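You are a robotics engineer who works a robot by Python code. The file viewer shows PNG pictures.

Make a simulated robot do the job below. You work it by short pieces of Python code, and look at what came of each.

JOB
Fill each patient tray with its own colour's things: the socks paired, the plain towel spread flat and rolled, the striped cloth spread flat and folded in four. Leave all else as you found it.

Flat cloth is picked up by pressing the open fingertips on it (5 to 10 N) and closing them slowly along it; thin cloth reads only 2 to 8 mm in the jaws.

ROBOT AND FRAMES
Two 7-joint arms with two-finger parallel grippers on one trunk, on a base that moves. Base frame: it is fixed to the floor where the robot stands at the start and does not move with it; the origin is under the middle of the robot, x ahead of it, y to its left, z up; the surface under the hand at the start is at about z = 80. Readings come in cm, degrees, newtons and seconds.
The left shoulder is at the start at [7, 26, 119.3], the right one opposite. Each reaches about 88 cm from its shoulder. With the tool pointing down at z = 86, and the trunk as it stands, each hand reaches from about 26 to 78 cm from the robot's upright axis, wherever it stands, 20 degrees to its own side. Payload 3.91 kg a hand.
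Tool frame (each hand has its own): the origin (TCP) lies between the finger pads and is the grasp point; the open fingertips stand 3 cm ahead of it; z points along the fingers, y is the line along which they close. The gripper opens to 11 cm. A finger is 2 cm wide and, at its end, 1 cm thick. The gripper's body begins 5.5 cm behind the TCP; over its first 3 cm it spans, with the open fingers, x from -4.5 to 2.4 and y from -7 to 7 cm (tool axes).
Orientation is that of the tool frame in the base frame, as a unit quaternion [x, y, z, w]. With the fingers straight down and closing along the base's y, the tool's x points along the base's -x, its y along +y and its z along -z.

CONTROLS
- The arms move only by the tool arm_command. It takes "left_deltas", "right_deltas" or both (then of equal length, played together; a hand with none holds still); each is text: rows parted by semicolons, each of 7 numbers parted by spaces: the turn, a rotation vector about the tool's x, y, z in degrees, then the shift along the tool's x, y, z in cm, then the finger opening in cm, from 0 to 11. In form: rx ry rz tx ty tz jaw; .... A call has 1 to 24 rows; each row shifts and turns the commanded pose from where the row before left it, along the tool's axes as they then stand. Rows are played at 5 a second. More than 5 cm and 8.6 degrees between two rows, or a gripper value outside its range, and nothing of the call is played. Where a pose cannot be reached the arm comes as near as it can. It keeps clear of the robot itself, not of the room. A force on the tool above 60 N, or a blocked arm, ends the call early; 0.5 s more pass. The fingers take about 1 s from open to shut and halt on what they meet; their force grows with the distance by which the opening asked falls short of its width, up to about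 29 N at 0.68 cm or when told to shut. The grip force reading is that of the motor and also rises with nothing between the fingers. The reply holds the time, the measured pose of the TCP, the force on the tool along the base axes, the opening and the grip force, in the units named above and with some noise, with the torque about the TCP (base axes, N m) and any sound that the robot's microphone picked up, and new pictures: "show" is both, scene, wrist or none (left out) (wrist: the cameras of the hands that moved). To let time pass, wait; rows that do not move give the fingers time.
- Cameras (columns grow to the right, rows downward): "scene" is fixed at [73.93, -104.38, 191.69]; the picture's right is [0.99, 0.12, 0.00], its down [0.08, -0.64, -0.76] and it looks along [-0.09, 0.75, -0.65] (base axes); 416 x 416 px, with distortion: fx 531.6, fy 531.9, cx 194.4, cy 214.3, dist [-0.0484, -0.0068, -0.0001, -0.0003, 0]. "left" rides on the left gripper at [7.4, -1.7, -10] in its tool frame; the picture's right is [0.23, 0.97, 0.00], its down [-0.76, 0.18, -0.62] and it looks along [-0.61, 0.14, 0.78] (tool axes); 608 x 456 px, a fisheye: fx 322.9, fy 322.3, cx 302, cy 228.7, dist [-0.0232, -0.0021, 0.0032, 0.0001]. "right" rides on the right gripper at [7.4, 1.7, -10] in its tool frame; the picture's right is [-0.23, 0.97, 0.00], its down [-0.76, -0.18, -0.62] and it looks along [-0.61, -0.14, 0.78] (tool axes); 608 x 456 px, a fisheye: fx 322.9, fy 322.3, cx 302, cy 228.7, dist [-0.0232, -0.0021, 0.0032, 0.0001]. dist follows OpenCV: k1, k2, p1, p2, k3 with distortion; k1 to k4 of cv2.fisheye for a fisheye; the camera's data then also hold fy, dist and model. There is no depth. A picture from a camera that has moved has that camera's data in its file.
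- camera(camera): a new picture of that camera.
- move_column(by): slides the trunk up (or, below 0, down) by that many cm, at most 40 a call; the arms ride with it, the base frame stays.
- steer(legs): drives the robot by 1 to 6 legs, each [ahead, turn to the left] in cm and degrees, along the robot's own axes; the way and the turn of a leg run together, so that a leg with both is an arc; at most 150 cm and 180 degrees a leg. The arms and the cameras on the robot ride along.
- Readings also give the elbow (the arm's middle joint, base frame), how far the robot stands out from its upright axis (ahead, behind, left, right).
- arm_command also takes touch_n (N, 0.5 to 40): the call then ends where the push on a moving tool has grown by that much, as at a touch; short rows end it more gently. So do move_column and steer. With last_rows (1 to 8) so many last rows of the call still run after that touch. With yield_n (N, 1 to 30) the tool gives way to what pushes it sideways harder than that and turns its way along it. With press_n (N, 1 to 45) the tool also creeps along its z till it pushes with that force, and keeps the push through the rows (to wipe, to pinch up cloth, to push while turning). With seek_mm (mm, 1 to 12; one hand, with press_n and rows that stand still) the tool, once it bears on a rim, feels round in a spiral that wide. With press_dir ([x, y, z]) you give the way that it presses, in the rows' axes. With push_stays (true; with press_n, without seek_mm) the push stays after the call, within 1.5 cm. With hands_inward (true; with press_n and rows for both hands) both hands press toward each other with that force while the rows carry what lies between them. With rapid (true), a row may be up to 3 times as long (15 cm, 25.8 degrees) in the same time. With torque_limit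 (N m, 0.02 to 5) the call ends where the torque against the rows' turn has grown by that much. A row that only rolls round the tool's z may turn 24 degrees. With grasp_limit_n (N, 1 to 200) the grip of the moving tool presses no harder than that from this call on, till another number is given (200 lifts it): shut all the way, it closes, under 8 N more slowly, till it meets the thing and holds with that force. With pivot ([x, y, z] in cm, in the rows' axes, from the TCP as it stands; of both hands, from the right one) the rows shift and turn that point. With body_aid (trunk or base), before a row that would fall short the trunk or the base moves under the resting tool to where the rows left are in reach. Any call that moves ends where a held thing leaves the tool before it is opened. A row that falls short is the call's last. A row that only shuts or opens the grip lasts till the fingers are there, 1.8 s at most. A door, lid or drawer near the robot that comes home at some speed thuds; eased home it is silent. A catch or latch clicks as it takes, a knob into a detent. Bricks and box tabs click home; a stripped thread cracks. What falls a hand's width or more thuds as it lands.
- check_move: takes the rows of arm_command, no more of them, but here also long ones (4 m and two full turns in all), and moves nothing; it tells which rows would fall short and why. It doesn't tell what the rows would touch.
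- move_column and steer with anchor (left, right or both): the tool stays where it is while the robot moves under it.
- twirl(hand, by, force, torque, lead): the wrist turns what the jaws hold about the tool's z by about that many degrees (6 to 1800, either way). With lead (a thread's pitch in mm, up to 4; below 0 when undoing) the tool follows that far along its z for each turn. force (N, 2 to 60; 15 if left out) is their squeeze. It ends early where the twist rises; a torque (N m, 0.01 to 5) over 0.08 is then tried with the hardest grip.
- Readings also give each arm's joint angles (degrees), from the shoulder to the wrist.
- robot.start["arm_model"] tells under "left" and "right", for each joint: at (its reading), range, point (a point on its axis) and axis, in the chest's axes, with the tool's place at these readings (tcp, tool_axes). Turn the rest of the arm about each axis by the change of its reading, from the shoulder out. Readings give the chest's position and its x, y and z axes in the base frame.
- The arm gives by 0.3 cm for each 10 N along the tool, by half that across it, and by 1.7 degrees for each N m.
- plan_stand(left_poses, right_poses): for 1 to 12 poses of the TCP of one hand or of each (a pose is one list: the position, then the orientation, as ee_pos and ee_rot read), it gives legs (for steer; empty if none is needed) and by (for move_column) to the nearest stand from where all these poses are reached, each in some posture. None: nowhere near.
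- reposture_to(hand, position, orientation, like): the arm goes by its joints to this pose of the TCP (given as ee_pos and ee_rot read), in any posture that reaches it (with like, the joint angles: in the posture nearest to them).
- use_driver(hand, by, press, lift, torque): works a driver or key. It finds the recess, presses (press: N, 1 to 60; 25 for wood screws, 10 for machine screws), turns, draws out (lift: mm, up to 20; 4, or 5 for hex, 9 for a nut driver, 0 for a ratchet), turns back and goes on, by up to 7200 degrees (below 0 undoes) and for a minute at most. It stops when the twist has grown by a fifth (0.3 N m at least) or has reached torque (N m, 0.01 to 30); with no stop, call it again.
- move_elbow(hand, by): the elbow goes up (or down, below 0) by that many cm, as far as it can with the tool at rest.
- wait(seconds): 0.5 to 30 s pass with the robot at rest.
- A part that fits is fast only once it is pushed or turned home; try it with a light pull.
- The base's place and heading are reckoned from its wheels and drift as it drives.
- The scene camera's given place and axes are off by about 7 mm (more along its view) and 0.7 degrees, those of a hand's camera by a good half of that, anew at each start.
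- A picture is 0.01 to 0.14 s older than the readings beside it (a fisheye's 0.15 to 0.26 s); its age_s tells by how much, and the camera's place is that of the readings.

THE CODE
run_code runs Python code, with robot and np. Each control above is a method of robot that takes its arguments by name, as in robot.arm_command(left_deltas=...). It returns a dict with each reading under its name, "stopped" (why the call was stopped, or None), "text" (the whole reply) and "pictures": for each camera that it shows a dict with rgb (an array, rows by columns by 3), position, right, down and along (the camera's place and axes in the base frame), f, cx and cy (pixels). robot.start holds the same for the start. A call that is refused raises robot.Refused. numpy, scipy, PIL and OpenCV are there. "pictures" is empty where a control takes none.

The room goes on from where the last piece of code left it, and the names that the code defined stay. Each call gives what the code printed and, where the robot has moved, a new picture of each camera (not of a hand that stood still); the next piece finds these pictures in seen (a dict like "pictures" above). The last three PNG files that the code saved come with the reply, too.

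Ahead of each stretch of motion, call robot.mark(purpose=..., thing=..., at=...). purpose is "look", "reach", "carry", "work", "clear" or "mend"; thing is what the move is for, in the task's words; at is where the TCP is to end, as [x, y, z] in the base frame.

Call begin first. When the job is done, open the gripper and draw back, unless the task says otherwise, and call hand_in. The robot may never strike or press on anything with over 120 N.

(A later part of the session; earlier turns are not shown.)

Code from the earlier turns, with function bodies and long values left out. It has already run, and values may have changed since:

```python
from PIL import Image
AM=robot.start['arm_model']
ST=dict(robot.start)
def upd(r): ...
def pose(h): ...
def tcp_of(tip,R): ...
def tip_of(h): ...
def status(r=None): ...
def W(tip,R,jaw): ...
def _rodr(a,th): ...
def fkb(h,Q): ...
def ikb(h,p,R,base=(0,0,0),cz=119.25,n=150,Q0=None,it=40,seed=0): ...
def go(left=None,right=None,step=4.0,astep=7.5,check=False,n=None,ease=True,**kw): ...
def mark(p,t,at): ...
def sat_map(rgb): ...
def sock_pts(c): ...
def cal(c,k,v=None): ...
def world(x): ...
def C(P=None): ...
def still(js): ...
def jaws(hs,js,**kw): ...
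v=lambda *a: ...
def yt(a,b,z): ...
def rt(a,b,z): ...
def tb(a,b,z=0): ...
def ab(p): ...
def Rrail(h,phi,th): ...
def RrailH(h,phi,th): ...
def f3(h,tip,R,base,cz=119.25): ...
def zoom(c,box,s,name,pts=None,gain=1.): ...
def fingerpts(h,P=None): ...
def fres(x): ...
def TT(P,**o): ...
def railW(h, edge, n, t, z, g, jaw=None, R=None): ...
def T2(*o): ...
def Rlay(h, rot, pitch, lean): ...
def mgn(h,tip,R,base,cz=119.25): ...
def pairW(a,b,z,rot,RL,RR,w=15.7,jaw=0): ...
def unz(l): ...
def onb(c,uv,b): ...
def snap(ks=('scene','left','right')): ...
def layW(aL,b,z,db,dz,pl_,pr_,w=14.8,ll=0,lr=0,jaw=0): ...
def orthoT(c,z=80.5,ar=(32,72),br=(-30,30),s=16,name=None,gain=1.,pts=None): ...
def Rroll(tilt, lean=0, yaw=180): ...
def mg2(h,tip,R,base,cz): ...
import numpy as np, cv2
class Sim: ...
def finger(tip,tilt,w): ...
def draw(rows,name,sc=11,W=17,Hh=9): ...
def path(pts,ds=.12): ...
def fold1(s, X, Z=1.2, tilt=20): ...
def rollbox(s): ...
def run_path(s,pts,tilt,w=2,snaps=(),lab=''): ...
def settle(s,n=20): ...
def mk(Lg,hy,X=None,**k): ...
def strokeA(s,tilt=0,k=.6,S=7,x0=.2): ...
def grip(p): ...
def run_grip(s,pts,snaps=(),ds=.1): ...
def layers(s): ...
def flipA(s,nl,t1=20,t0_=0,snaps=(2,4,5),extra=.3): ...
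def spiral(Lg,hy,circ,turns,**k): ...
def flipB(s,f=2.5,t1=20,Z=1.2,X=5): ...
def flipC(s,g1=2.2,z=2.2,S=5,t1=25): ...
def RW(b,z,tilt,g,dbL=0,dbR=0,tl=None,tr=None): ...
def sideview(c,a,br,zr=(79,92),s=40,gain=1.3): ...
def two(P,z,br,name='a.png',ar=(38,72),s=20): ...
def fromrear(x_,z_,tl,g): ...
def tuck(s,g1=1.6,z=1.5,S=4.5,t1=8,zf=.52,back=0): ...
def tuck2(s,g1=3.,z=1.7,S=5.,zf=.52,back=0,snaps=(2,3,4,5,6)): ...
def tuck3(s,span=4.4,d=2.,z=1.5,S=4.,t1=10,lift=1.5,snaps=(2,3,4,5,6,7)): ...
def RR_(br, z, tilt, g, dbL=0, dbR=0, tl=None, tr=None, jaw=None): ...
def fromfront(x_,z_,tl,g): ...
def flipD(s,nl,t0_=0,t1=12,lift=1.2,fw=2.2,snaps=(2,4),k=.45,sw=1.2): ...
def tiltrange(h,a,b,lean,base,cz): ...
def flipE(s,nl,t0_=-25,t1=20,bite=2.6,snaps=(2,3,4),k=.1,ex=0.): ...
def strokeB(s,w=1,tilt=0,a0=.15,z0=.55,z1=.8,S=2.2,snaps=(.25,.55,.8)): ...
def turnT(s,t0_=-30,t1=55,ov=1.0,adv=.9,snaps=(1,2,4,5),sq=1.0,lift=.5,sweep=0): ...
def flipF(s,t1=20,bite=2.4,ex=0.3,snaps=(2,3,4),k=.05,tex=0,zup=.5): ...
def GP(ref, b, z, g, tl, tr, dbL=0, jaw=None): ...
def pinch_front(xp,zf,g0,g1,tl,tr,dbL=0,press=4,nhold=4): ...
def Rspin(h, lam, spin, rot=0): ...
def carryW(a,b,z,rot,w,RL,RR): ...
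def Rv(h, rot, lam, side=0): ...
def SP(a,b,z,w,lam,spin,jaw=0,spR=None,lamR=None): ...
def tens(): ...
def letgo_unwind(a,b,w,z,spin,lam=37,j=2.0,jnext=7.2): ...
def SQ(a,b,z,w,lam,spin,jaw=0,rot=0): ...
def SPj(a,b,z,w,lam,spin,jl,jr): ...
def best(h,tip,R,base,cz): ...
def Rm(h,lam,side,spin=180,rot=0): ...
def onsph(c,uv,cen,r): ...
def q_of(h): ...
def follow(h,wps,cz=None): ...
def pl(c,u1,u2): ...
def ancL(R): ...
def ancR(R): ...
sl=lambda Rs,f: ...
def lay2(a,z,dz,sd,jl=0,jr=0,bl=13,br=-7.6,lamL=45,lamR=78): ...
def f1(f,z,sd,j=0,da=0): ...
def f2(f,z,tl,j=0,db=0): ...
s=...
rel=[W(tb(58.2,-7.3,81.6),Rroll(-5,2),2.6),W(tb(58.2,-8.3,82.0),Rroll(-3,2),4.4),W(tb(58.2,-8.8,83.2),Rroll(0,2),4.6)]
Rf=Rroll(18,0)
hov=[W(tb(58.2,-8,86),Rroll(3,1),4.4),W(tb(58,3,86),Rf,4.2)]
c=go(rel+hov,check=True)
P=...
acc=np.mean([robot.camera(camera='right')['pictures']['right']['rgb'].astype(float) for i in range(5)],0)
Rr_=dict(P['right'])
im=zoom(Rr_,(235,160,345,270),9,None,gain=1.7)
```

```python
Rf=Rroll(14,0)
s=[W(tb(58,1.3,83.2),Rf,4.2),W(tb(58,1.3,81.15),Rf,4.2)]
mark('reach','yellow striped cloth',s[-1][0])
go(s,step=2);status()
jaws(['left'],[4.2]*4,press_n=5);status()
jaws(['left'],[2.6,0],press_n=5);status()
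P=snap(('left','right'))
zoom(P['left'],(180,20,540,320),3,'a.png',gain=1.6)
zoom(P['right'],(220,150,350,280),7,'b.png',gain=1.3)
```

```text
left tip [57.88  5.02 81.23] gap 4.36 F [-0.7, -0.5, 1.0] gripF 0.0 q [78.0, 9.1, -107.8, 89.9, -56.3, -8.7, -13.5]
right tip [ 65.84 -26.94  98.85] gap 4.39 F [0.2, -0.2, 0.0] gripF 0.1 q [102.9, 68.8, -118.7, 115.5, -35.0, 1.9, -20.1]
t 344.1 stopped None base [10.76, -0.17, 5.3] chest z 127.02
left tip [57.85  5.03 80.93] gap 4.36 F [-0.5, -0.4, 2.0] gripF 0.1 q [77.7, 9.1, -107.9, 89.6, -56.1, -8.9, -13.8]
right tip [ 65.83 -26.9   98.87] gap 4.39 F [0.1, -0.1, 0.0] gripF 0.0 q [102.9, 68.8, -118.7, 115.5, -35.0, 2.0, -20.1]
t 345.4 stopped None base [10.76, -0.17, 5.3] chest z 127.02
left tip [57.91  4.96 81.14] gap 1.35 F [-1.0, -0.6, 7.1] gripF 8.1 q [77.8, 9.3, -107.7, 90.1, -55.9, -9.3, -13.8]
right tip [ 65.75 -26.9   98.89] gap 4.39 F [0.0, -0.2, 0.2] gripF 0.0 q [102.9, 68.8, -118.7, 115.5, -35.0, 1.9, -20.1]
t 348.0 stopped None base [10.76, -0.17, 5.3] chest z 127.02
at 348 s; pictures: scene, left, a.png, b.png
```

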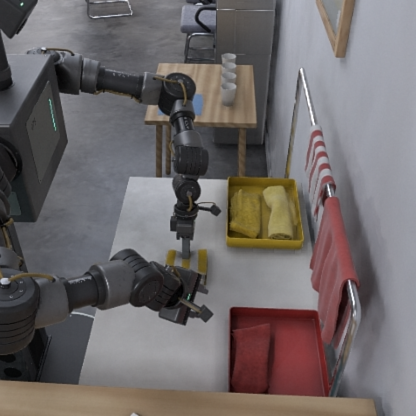

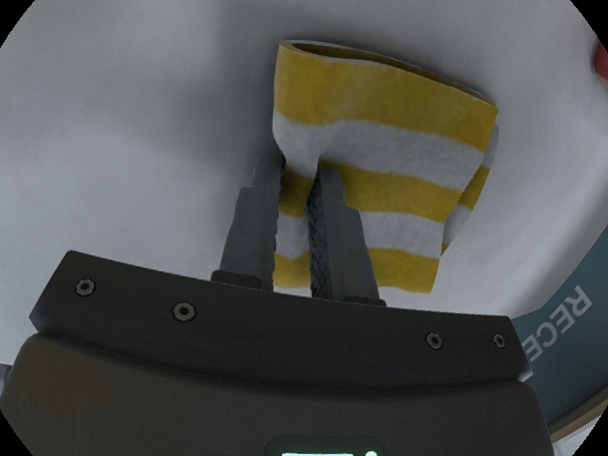

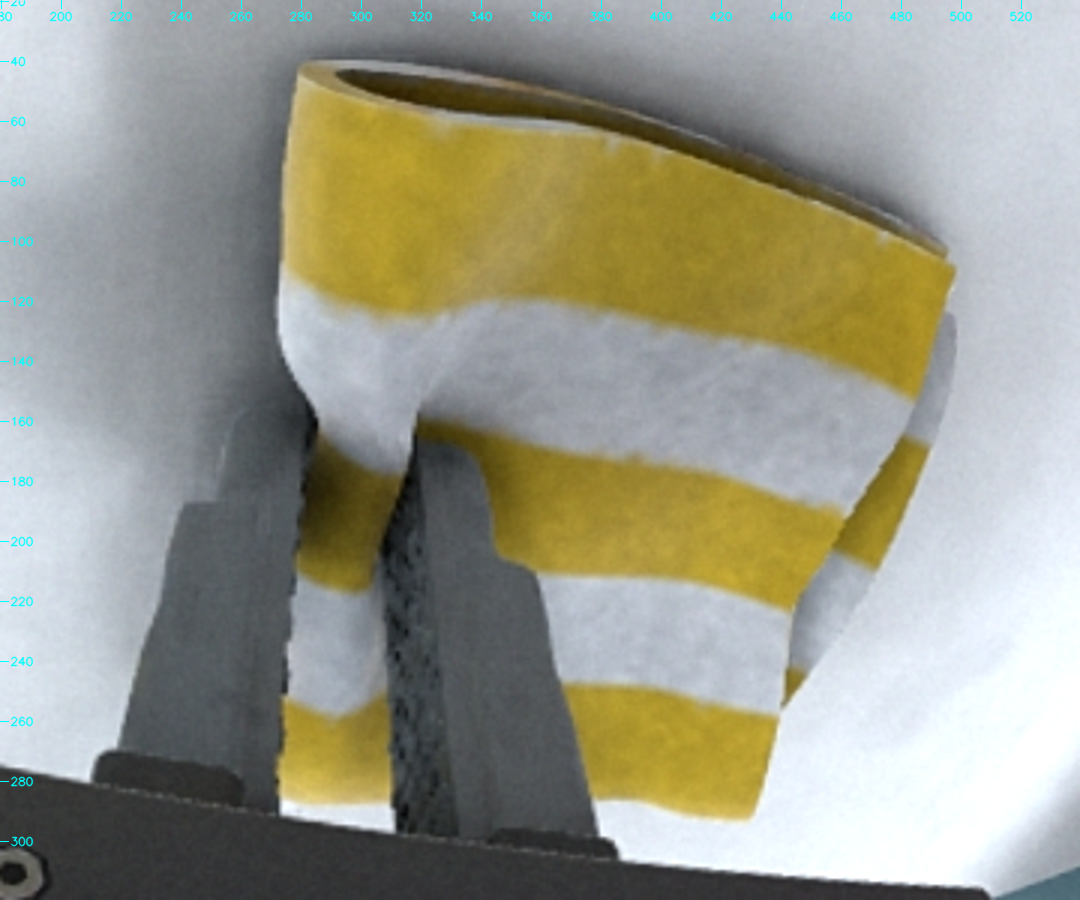

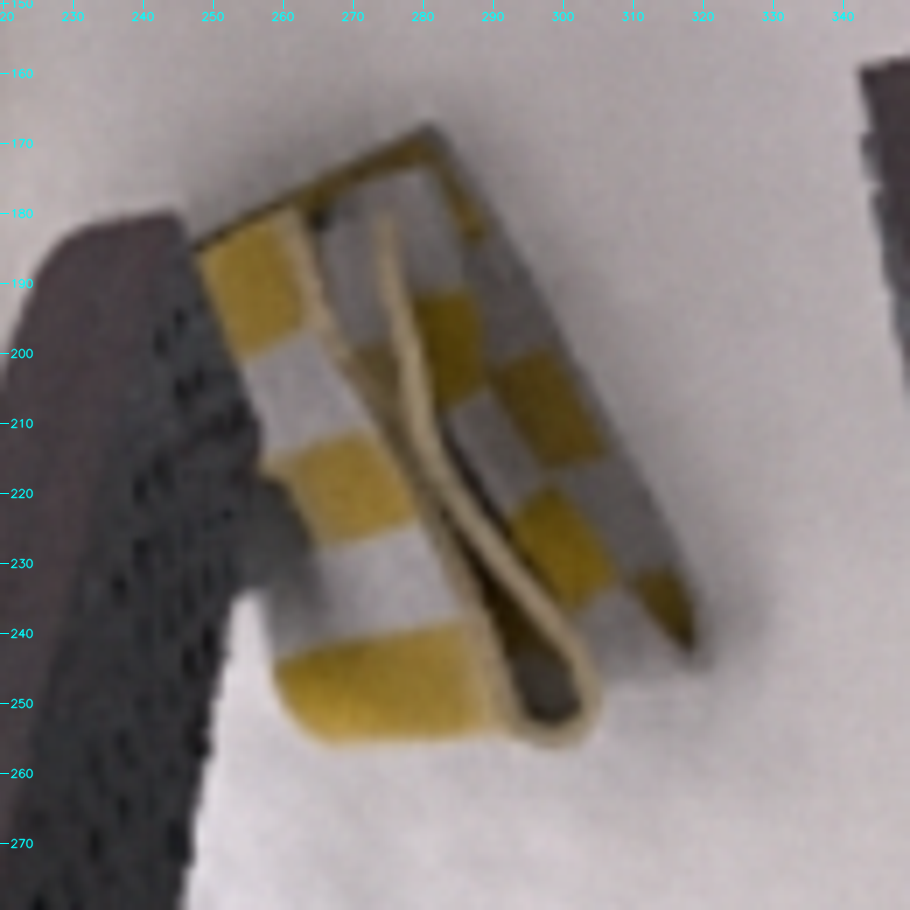

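```python
s=[W(tb(58,.8,85),Rroll(14,0),0),W(tb(59.5,1.5,92.5),Rroll(14,1),0),W(tb(68,9,97),Rroll(14,3),0),W(tb(77,17.5,96),Rroll(16,4),0)]
c=go(s+[W(tb(77,27,83.5),Rroll(20,3),0)],check=True)
if 'every row' in c['text']:
    mark('carry','yellow striped cloth',W(tb(77,27,83.5),Rroll(20,3),0)[0])
    go(s,step=3);status()
    P=snap()
    zoom(P['scene'],(200,130,330,270),7,'a.png',gain=1.1)
    zoom(P['right'],(90,90,250,250),6,'b.png',gain=1.2)
```

```text
15 rows; every row is in reach
left tip [75.78 22.34 95.75] gap 1.1 F [-0.9, -0.9, 0.0] gripF 11.6 q [94.1, 17.6, -108.3, 60.6, -63.0, 20.3, -43.5]
right tip [ 65.83 -26.89  98.87] gap 4.39 F [0.0, -0.1, 0.0] gripF 0.1 q [102.8, 68.8, -118.7, 115.5, -34.9, 1.9, -20.2]
t 351.2 stopped None base [10.76, -0.17, 5.3] chest z 127.1
at 353 s; pictures: scene, left, a.png, b.png
```

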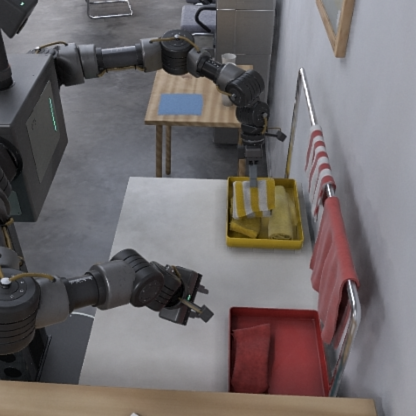

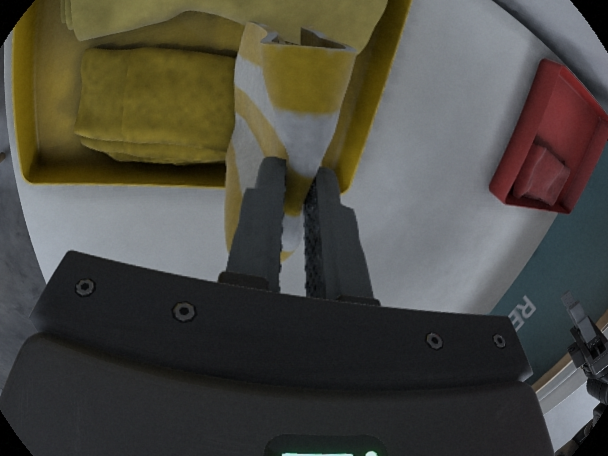

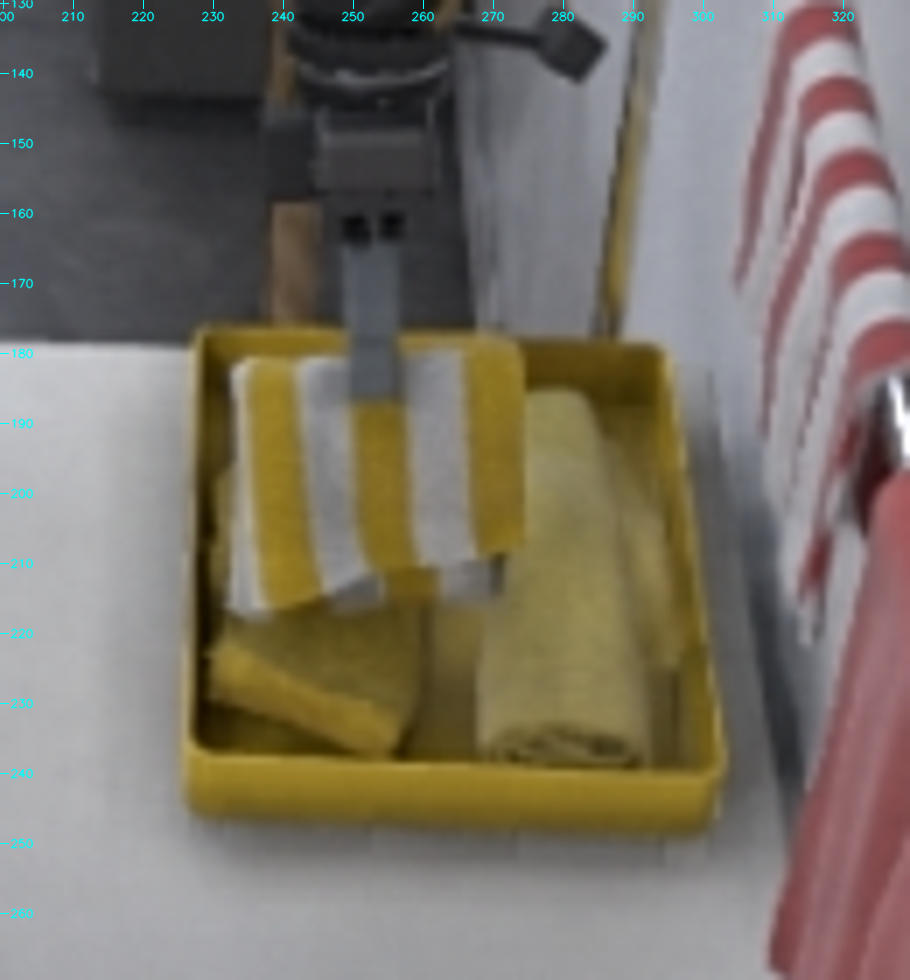

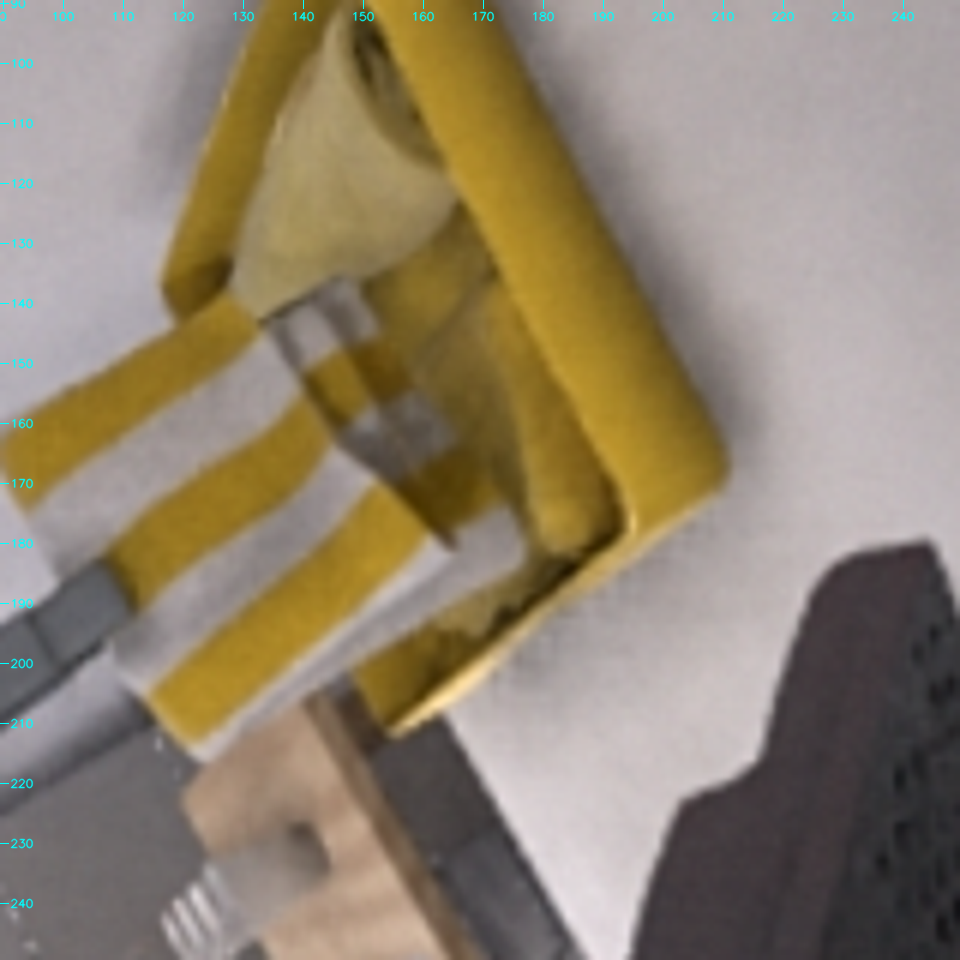

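```python
s=[W(tb(76.8,19.3,93.3),Rroll(30,3),0),W(tb(76.7,23.3,89.5),Rroll(35,2),0),W(tb(76.7,26.8,85.8),Rroll(35,2),0),W(tb(76.7,28.2,83.7),Rroll(33,2),0)]
rel=[W(tb(76.7,28.6,84.1),Rroll(32,2),2.4),W(tb(76.7,29.2,84.7),Rroll(30,2),3.8),W(tb(76.7,30.6,86.5),Rroll(27,2),4.2)]
up=[W(tb(75,31,92),Rroll(18,6),4.5)]
c=go(s+rel+up,check=True)
if 'every row' in c['text']:
    mark('carry','yellow striped cloth',s[-1][0])
    go(s,step=2.2);status()
    P1=snap(('left','scene'))
    mark('clear','yellow striped cloth',up[-1][0])
    go(rel,n=5,ease=False);go(up);status()
    P=snap()
    Image.fromarray(np.hstack([zoom(P1['scene'],(215,150,315,260),7,None,gain=1.15),zoom(P['scene'],(215,150,315,260),7,None,gain=1.15)])).save('a.png')
    zoom(P['left'],(100,0,560,320),3,'b.png',gain=1.6)
```

```text
10 rows; every row is in reach
left tip [74.67 33.05 83.76] gap 1.07 F [-0.6, -1.1, 0.4] gripF 11.6 q [78.3, 23.0, -115.6, 35.2, -45.8, 47.4, -62.8]
right tip [ 65.8  -26.89  98.88] gap 4.39 F [0.4, 0.1, 0.3] gripF 0.1 q [102.8, 68.8, -118.7, 115.5, -34.9, 1.9, -20.2]
t 355.1 stopped None base [10.76, -0.17, 5.3] chest z 127.1
left tip [72.83 35.81 91.98] gap 4.54 F [-0.7, -0.9, 0.2] gripF 0.0 q [91.1, 34.5, -109.9, 66.2, -57.3, 20.2, -54.3]
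right tip [ 65.83 -26.87  98.86] gap 4.39 F [0.4, 0.2, 0.2] gripF 0.0 q [102.8, 68.8, -118.7, 115.5, -34.9, 1.9, -20.2]
t 358.6 stopped None base [10.76, -0.17, 5.3] chest z 127.1
at 359 s; pictures: scene, left, a.png, b.png
```

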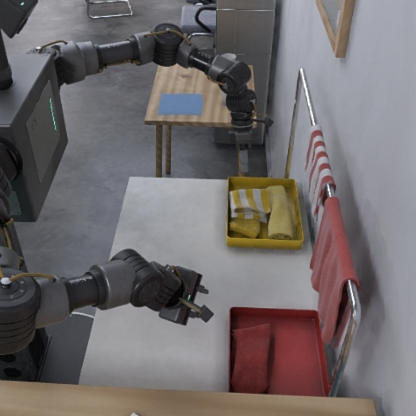

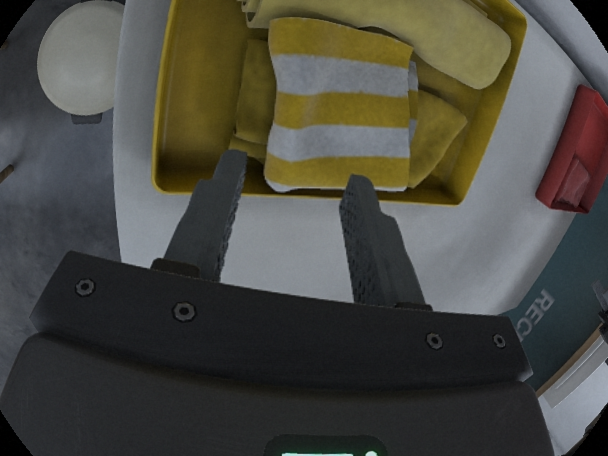

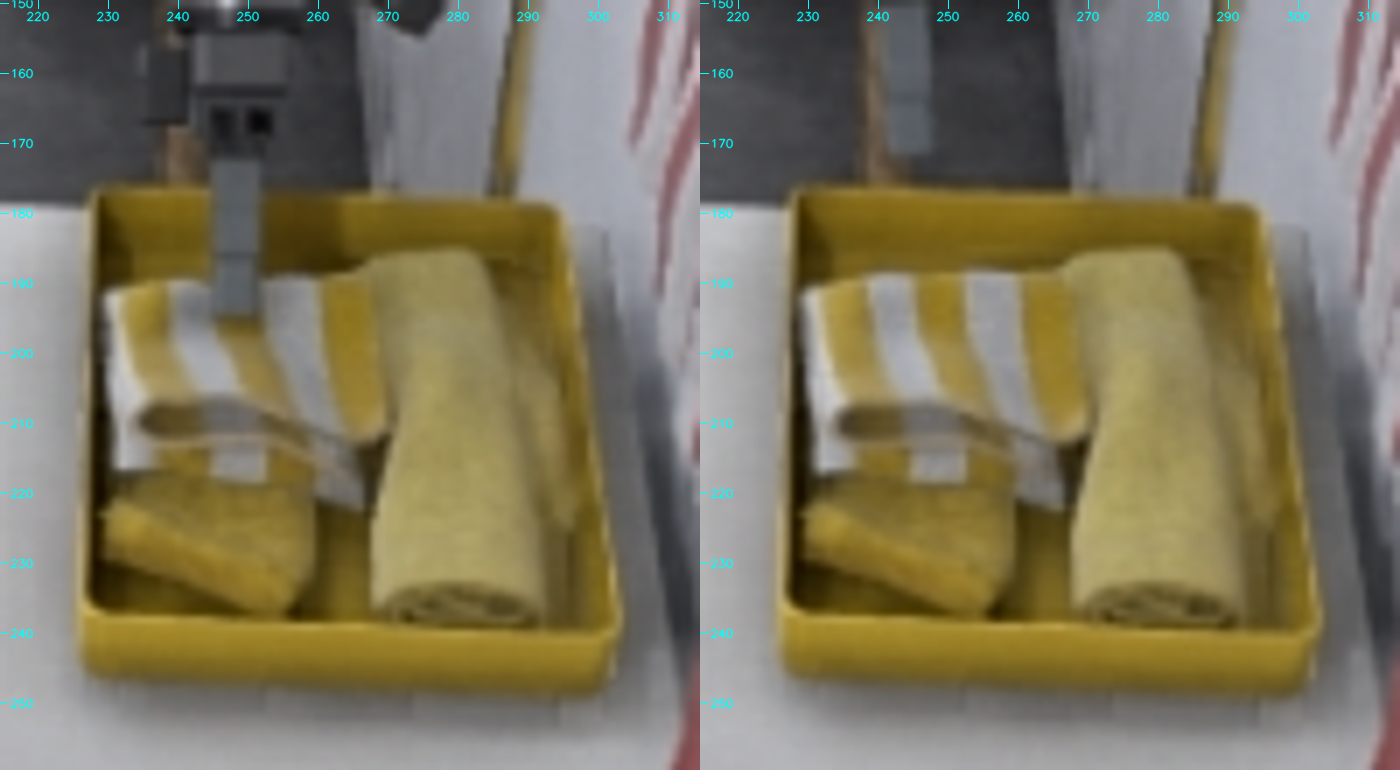

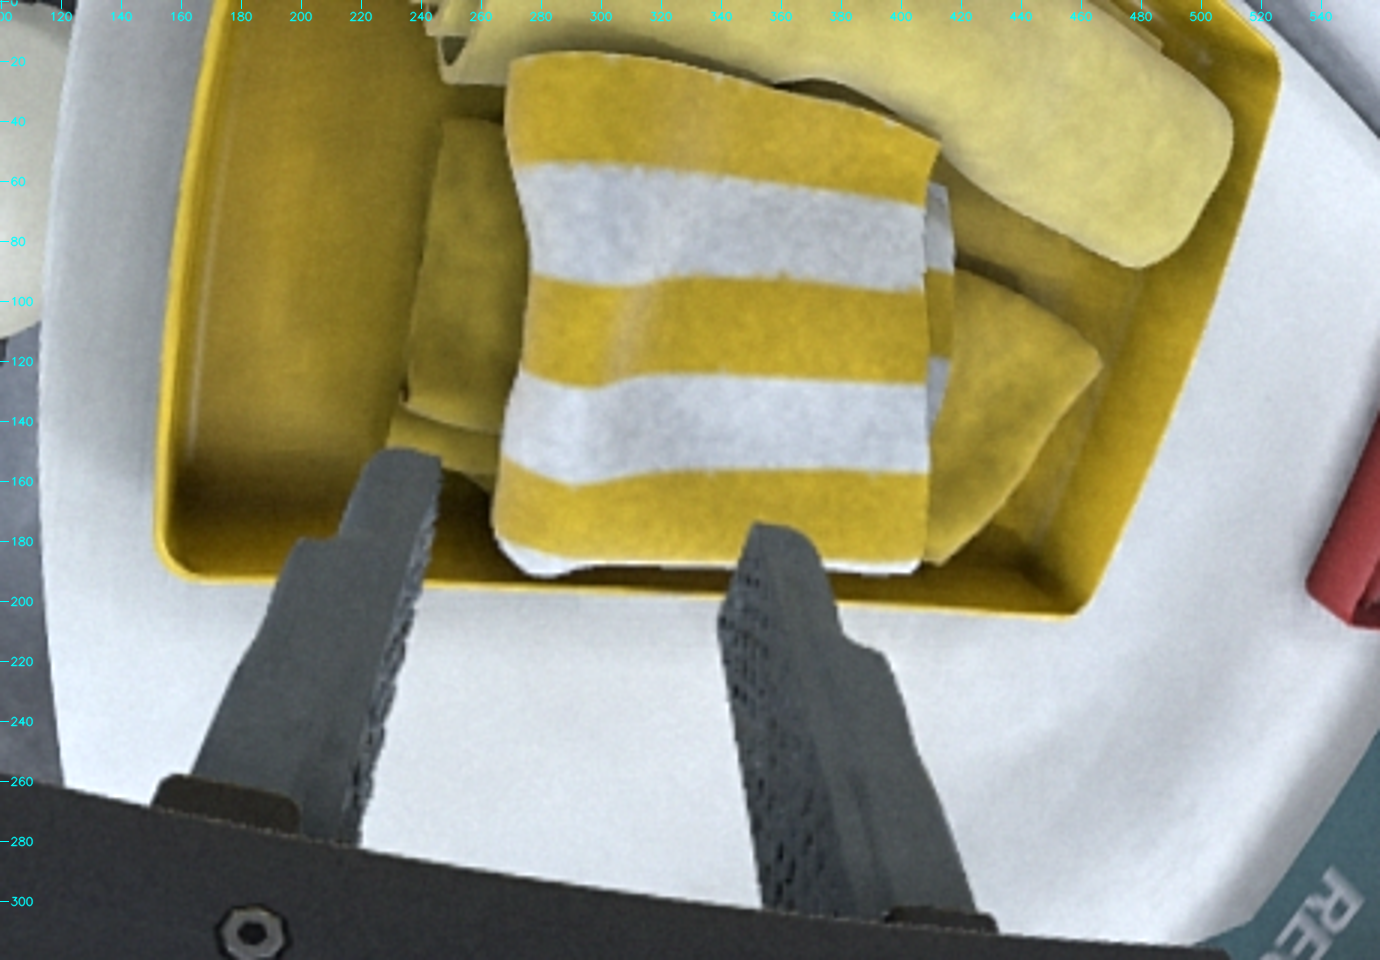

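```python
def avg(k,n=5):
    r=[snap((k,))[k] for i in range(n)];d=dict(r[-1]);d['rgb']=np.mean([x['rgb'].astype(float) for x in r],0).astype(np.uint8);return d
Rr_=avg('right');Sm=avg('scene')
im=zoom(Rr_,(120,110,215,205),10,None,gain=1.4);Image.fromarray(im).rotate(-120,resample=Image.BICUBIC).save('b.png')
zoom(Sm,(280,110,400,400),3,'a.png',gain=1.1)
zoom(Sm,(222,180,282,232),16,'c.png',gain=1.2)
print(TT({'left':P['left'],'scene':Sm},left=(408,187),scene=(234,208.5)),TT({'left':P['left'],'scene':Sm},left=(413,47),scene=(270,211.5)),TT({'left':P['left'],'scene':Sm},left=(415,62),scene=(266.5,222)))
```

```text
(array([72.13, 18.14, 85.48]), [0.0, 0.0]) (array([83.44, 20.27, 82.96]), [0.2, 0.2]) (array([82.43, 17.81, 80.66]), [0.18, 0.18])
at 359 s; pictures: b.png, a.png, c.png
```

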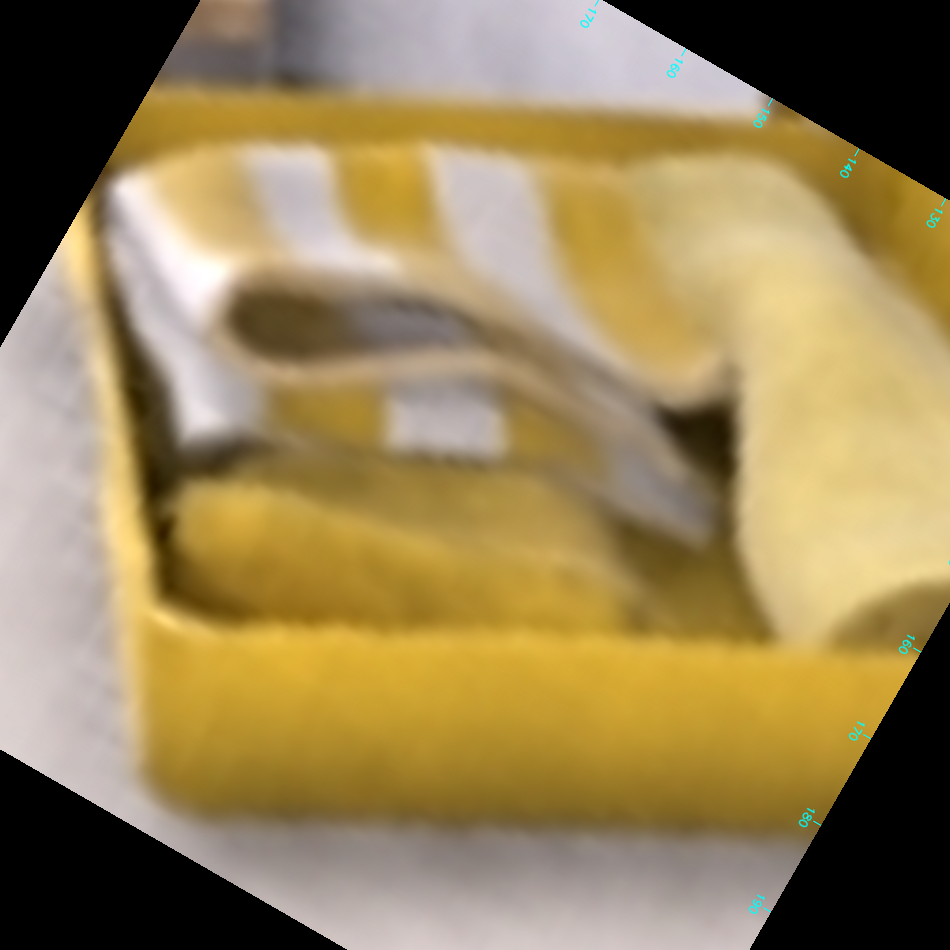

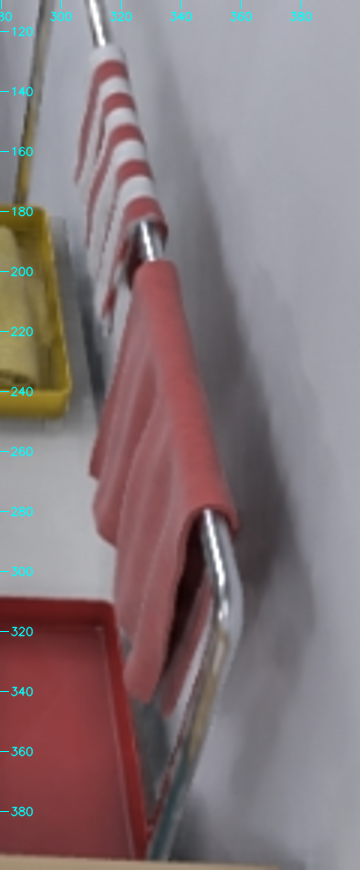

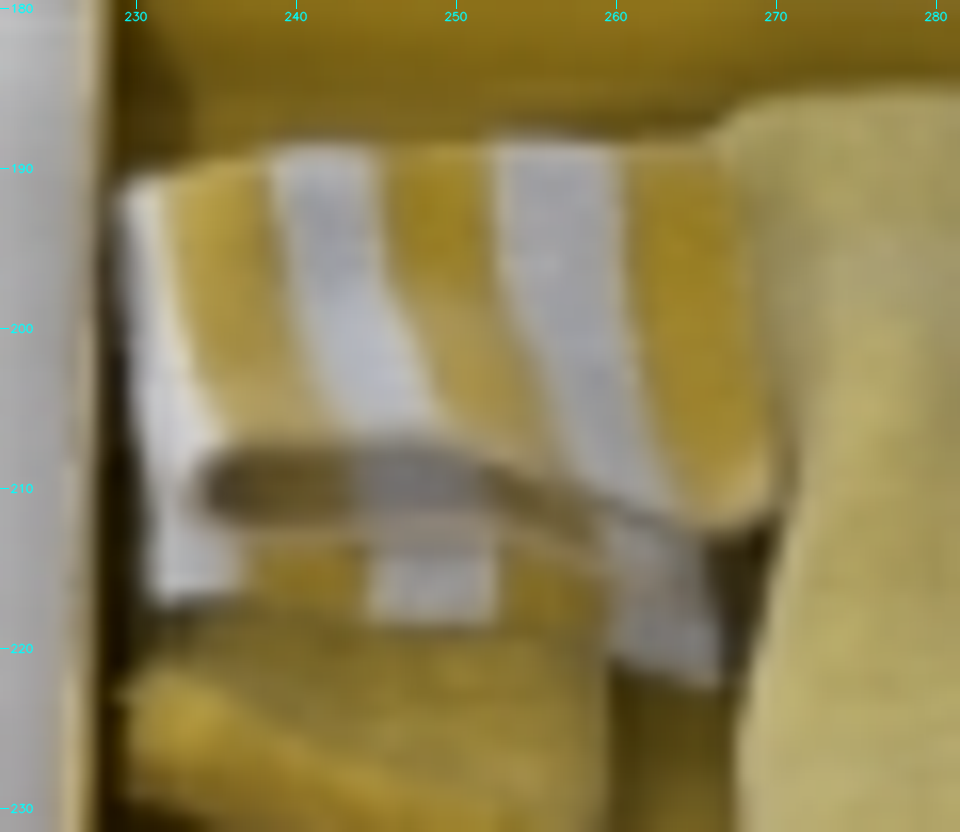

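```python
def famE(h,tip,R,base,cz,n=250):
    Q,mg,E=ikb(h,tcp_of(tip,R),R,base,cz,n=n)
    E=ab(E);s=(mg>4)&(Q[:,2]<20)&(Q[:,0]>-20);Q,mg,E=Q[s],mg[s],E[s]
    o=np.argsort(E[:,2]);last=-99
    for i in o:
        if E[i,2]-last>3.5:last=E[i,2];print('   ',np.round(Q[i]).astype(int),int(mg[i]),E[i].round())
for bs in((10.76,-.17,5.3),(10.76,-.17,-8)):
  for cz in(127.1,133):
    print(bs,cz,'grip');famE('right',tb(43,-16.3,81.6),Rspin('right',27,130),bs,cz)
    print(bs,cz,'lifted');famE('right',tb(46,-16.3,91.5),Rspin('right',15,130),bs,cz)
print([ (np.round(AM['right']['point'][i],1)) for i in range(7)] if 'point' in AM['right'] else AM['right'].keys())
```

```text
(10.76, -0.17, 5.3) 127.1 grip
    [ -4  34  -6 107 -79   4 -36] 4 [ 20. -47.  95.]
    [ -1  44 -23 109 -62   9 -32] 22 [ 22. -52.  99.]
    [  8  53 -42 110 -45  13 -28] 33 [ 25. -56. 103.]
    [ 22  59 -67 111 -28  15 -23] 32 [ 29. -57. 107.]
    [  43   61 -100  112  -10   16  -18] 32 [ 33. -58. 111.]
    [  66   54 -137  111   14   16  -12] 10 [ 40. -55. 115.]
(10.76, -0.17, 5.3) 127.1 lifted
    [  1  36  -2 112 -78  18 -25] 5 [ 23. -49.  97.]
    [  3  48 -18 114 -59  23 -22] 24 [ 24. -54. 101.]
    [  9  56 -34 115 -44  25 -19] 29 [ 25. -57. 105.]
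    [ 19  62 -53 115 -31  26 -16] 28 [ 28. -59. 109.]
    [ 39  66 -82 116 -15  27 -12] 28 [ 31. -60. 113.]
    [  60   65 -113  116    1   28   -9] 27 [ 35. -59. 117.]
    [  78   58 -143  116   21   27   -4] 4 [ 40. -57. 120.]
(10.76, -0.17, 5.3) 133 grip
    [ -3  30  -7  93 -80   2 -49] 4 [ 20. -45. 100.]
    [  0  41 -26  96 -61  11 -43] 22 [ 22. -50. 103.]
    [  9  49 -47  98 -43  16 -36] 40 [ 25. -54. 107.]
    [ 22  54 -72 100 -26  19 -29] 44 [ 29. -55. 111.]
    [  41   55 -104  100   -4   21  -21] 42 [ 35. -55. 114.]
(10.76, -0.17, 5.3) 133 lifted
    [  0  34  -7 101 -78  18 -38] 5 [ 22. -48. 102.]
    [  3  44 -22 103 -61  24 -33] 23 [ 24. -52. 105.]
    [  9  52 -39 105 -45  27 -28] 38 [ 26. -55. 109.]
    [ 22  59 -63 106 -27  30 -22] 38 [ 29. -57. 113.]
    [ 42  61 -94 106  -7  31 -16] 37 [ 33. -58. 117.]
    [  62   56 -128  106   16   31   -8] 18 [ 39. -56. 121.]
(10.76, -0.17, -8) 127.1 grip
    [ 15  29 -27  97 -80   4 -36] 4 [ 20. -47.  95.]
    [ 22  38 -45 100 -63  11 -31] 20 [ 21. -52.  99.]
    [ 33  44 -66 102 -46  16 -26] 37 [ 24. -55. 103.]
    [ 45  46 -87 103 -31  19 -20] 41 [ 27. -56. 107.]
    [  57   45 -108  104  -15   20  -14] 38 [ 30. -57. 111.]
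    [  69   40 -130  104    3   21   -8] 16 [ 35. -56. 114.]
(10.76, -0.17, -8) 127.1 lifted
    [ 20  31 -24 101 -79  18 -26] 4 [ 22. -48.  97.]
    [ 26  39 -40 104 -63  23 -22] 21 [ 23. -53. 101.]
    [ 35  45 -58 105 -47  27 -18] 36 [ 24. -56. 105.]
    [ 47  49 -80 106 -30  30 -13] 37 [ 27. -58. 109.]
    [ 59  49 -99 107 -15  31  -8] 36 [ 29. -58. 113.]
    [  71   46 -121  107    2   32   -2] 26 [ 33. -58. 116.]
    [  81   40 -141  107   21   31    4] 5 [ 37. -56. 120.]
(10.76, -0.17, -8) 133 grip
    [ 14  26 -28  83 -79   3 -49] 4 [ 20. -45. 100.]
    [ 22  35 -51  87 -59  14 -41] 24 [ 22. -50. 104.]
    [ 33  40 -74  90 -41  20 -33] 42 [ 25. -53. 108.]
    [  47   41 -101   92  -19   24  -22] 45 [ 29. -54. 112.]
    [  62   36 -131   93    7   25   -9] 16 [ 35. -53. 116.]
(10.76, -0.17, -8) 133 lifted
    [ 19  29 -27  90 -80  17 -39] 4 [ 22. -47. 102.]
    [ 27  38 -48  93 -59  26 -32] 24 [ 24. -52. 106.]
    [ 36  43 -68  96 -42  31 -25] 42 [ 25. -55. 110.]
    [ 48  45 -90  97 -23  34 -18] 46 [ 28. -56. 114.]
    [  60   44 -113   98   -3   35   -9] 34 [ 32. -56. 117.]
    [  72   37 -138   97   22   34    2] 8 [ 37. -54. 121.]
[array([  7. , -18.8,   0. ]), array([  7., -26.,   0.]), array([ 10.4, -31.6,   9.2]), array([ 20.4, -42.5,  31.5]), array([ 32.5, -22.5,  31.2]), array([ 38.7, -24.3,  26.9]), array([ 38.7, -24.3,  21.4])]
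at 359 s; pictures: none, as the robot has not moved
```

```python
def clearE(h,tip,R,base,cz):
    Q,mg,E=ikb(h,tcp_of(tip,R),R,base,cz,n=200)
    if not len(Q):return None
    E=ab(E);s=(mg>2)&(Q[:,2]<20)&(Q[:,0]>-20)
    if not s.any():return None
    E=E[s];d=np.hypot(np.maximum(E[:,1]+58,0),np.maximum(E[:,2]-106.6,0));return round(float(d.min()),1),int(mg[s].max())
for hd in(5.3,-8):
  for cz in(133,137,140,143):
    bs=(10.76,-.17,hd)
    print(hd,cz,[clearE('right',t,R,bs,cz) for t,R in((tb(43,-16.3,81.6),Rspin('right',27,130)),(tb(46,-16.3,91.5),Rspin('right',15,130)),(tb(46,-21,86),Rspin('right',36,130)))],
      'L',[clearE('left',t,R,bs,cz) for t,R in((tb(43,3.7,81.6),Rspin('left',27,130)),)],
      'rail',mg2('left',tb(90.5,-24,105),RrailH('left',35,25),bs,cz),mg2('right',tb(90.5,-42,105),RrailH('right',35,25),bs,cz),
      'pinch',mg2('left',tb(41,4.4,80.5),Rv('left',0,80,0),bs,cz),mg2('right',tb(41,-17,80.5),Rv('right',0,80,0),bs,cz))
for hd in(5.3,0,-4,-8,-12):
  for cz in(119,127,133):
    bs=(10.76,-.17,hd);print(hd,cz,[mg2('left',tb(90.5,-24,105),RrailH('left',ph,25),bs,cz) for ph in(35,45)],mg2('right',tb(90.5,-42,105),RrailH('right',35,25),bs,cz))
```

```text
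5.3 133 [(4.0, 45), (3.7, 39), (3.6, 37)] L [(92.0, 44)] rail -1 43 pinch 27 21
5.3 137 [(6.7, 52), (6.4, 46), (6.3, 43)] L [(91.0, 52)] rail -1 40 pinch 24 14
5.3 140 [(9.0, 59), (8.6, 52), (8.5, 49)] L [(88.8, 57)] rail -1 36 pinch 20 20
5.3 143 [(11.6, 64), (11.1, 58), (10.8, 55)] L [(87.4, 54)] rail -1 26 pinch 24 26
-8 133 [(4.9, 52), (4.5, 47), (4.4, 45)] L [(92.0, 38)] rail 21 -1 pinch 22 23
-8 137 [(7.8, 55), (7.2, 54), (7.1, 52)] L [(89.9, 46)] rail 19 -1 pinch 23 19
-8 140 [(10.2, 55), (9.6, 55), (9.4, 50)] L [(89.0, 53)] rail 16 -1 pinch 20 17
-8 143 [(13.0, 53), (12.3, 56), (11.9, 52)] L [(87.1, 60)] rail 11 -1 pinch 26 23
5.3 119 [-1, -1] 54
5.3 127 [-1, -1] 48
5.3 133 [-1, -1] 43
0 119 [9, 11] 50
0 127 [8, 8] 47
0 133 [1, -1] 40
-4 119 [17, 19] 43
-4 127 [16, 18] 39
-4 133 [14, 15] 29
-8 119 [25, 27] 34
-8 127 [24, 26] 26
-8 133 [21, 24] -1
-12 119 [32, 35] 16
-12 127 [31, 34] -1
-12 133 [29, 31] -1
at 359 s; pictures: none, as the robot has not moved
```

```python
mark('reach','red plain towel',tb(77,-18,110))
r=upd(robot.steer(legs=[[0,-10.8]]));status();print(ab(ST['right_elbow']),ab(tip_of('left')),ab(tip_of('right')))
RLr=RrailH('left',35,25);RRr=RrailH('right',35,25)
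lw=[W(tb(76,8,101),sl([pose('left')[1],RLr],.5),5),W(tb(77.5,-14.5,108),RLr,5)]
rw=[W(tb(67,-43,105),sl([pose('right')[1],RRr],.55),5),W(tb(77.5,-47.5,109),RRr,5)]
follow('left',lw);follow('right',rw)
c=go(lw,rw,check=True)
```

```text
left tip [78.46 23.26 91.92] gap 4.54 F [-0.7, -0.5, 0.0] gripF 0.0 q [91.0, 34.5, -110.0, 66.1, -57.2, 20.2, -54.3]
right tip [ 59.61 -36.87  98.88] gap 4.39 F [0.3, -0.1, -0.1] gripF 0.0 q [102.7, 68.8, -118.6, 115.5, -34.9, 1.9, -20.2]
t 360.4 stopped None base [10.68, -0.04, -5.8] chest z 127.1
[ 23.74 -63.66 129.2 ] [79.8  18.15 91.92] [ 57.1  -40.64  98.88]
left [  94   43 -102  107  -46  -19  -44] mg 36 elbow [ 55.  42. 129.]
left [  91   17 -103  101  -28  -51  -57] mg 39 elbow [ 60.  26. 127.]
right [ 102   65 -117  105  -21    3  -60] mg 30 elbow [ 26. -63. 130.]
right [  97   55 -116   77   -4   24  -92] mg 30 elbow [ 32. -61. 129.]
13 rows; every row is in reach
at 360 s; pictures: scene, right, left
```

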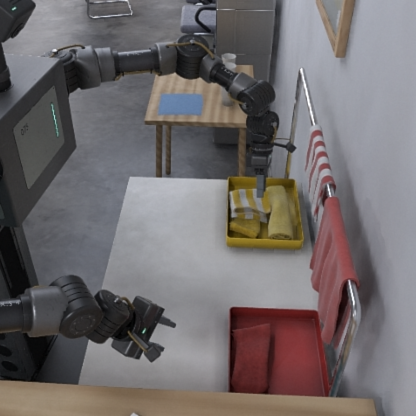

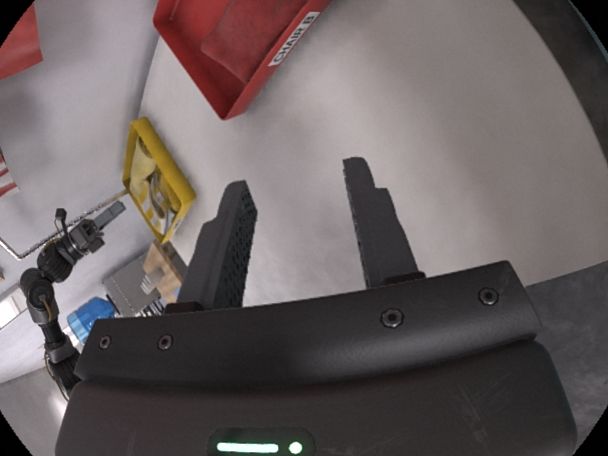

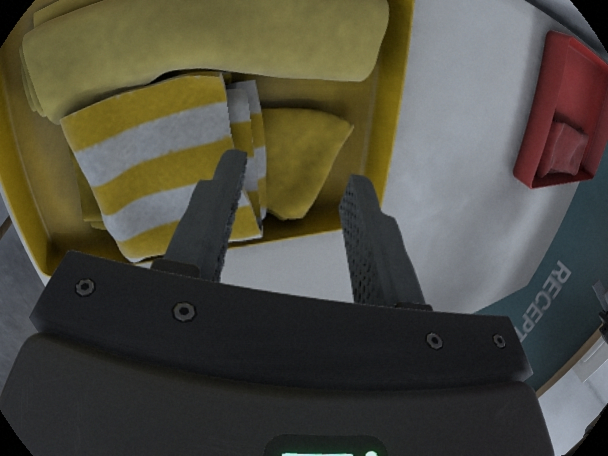

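```python
Lm=avg('left')
zoom(Lm,(140,40,320,260),5,'a.png',gain=2.0)
orthoT(Lm,83.5,(67,95),(5,39),34,'b.png',gain=1.8)
```

```text
at 360 s; pictures: a.png, b.png
```

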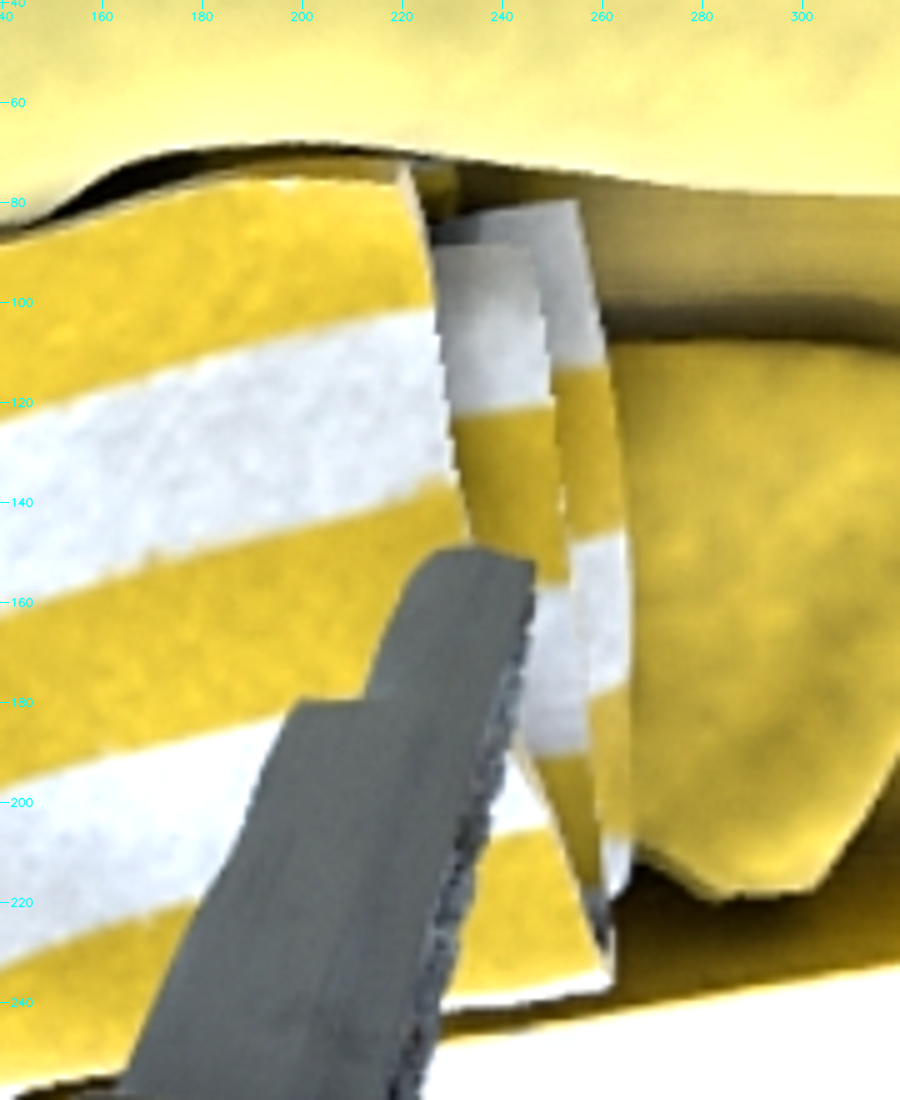

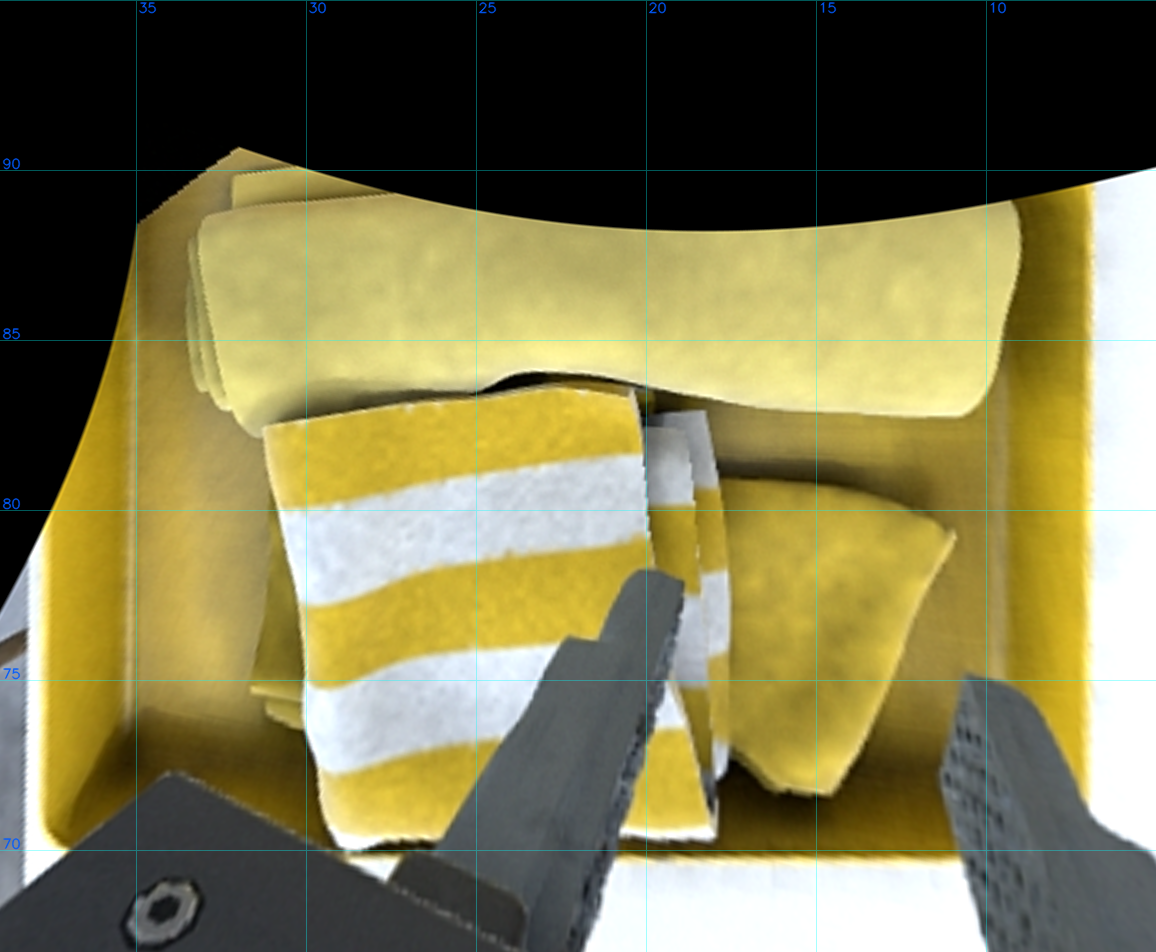

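```python
if 'every row' in c['text']:
    mark('reach','red plain towel',lw[-1][0])
    go(lw,rw,step=4.5,astep=8);status();print(ab(ST['right_elbow']))
    P=snap()
    zoom(P['scene'],(290,180,380,380),5,'c.png',gain=1.1)
```

```text
left tip [ 78.2   -9.61 108.05] gap 4.84 F [0.2, -1.5, 1.0] gripF 0.1 q [91.8, 15.9, -102.8, 100.2, -29.1, -50.9, -56.0]
right tip [ 80.32 -42.42 108.99] gap 5.01 F [0.6, -0.5, -0.2] gripF 0.0 q [97.1, 55.8, -116.8, 76.7, -4.1, 24.2, -91.7]
t 363.4 stopped None base [10.68, -0.04, -5.8] chest z 127.04
[ 31.77 -60.38 128.6 ]
at 363 s; pictures: scene, right, left, c.png
```

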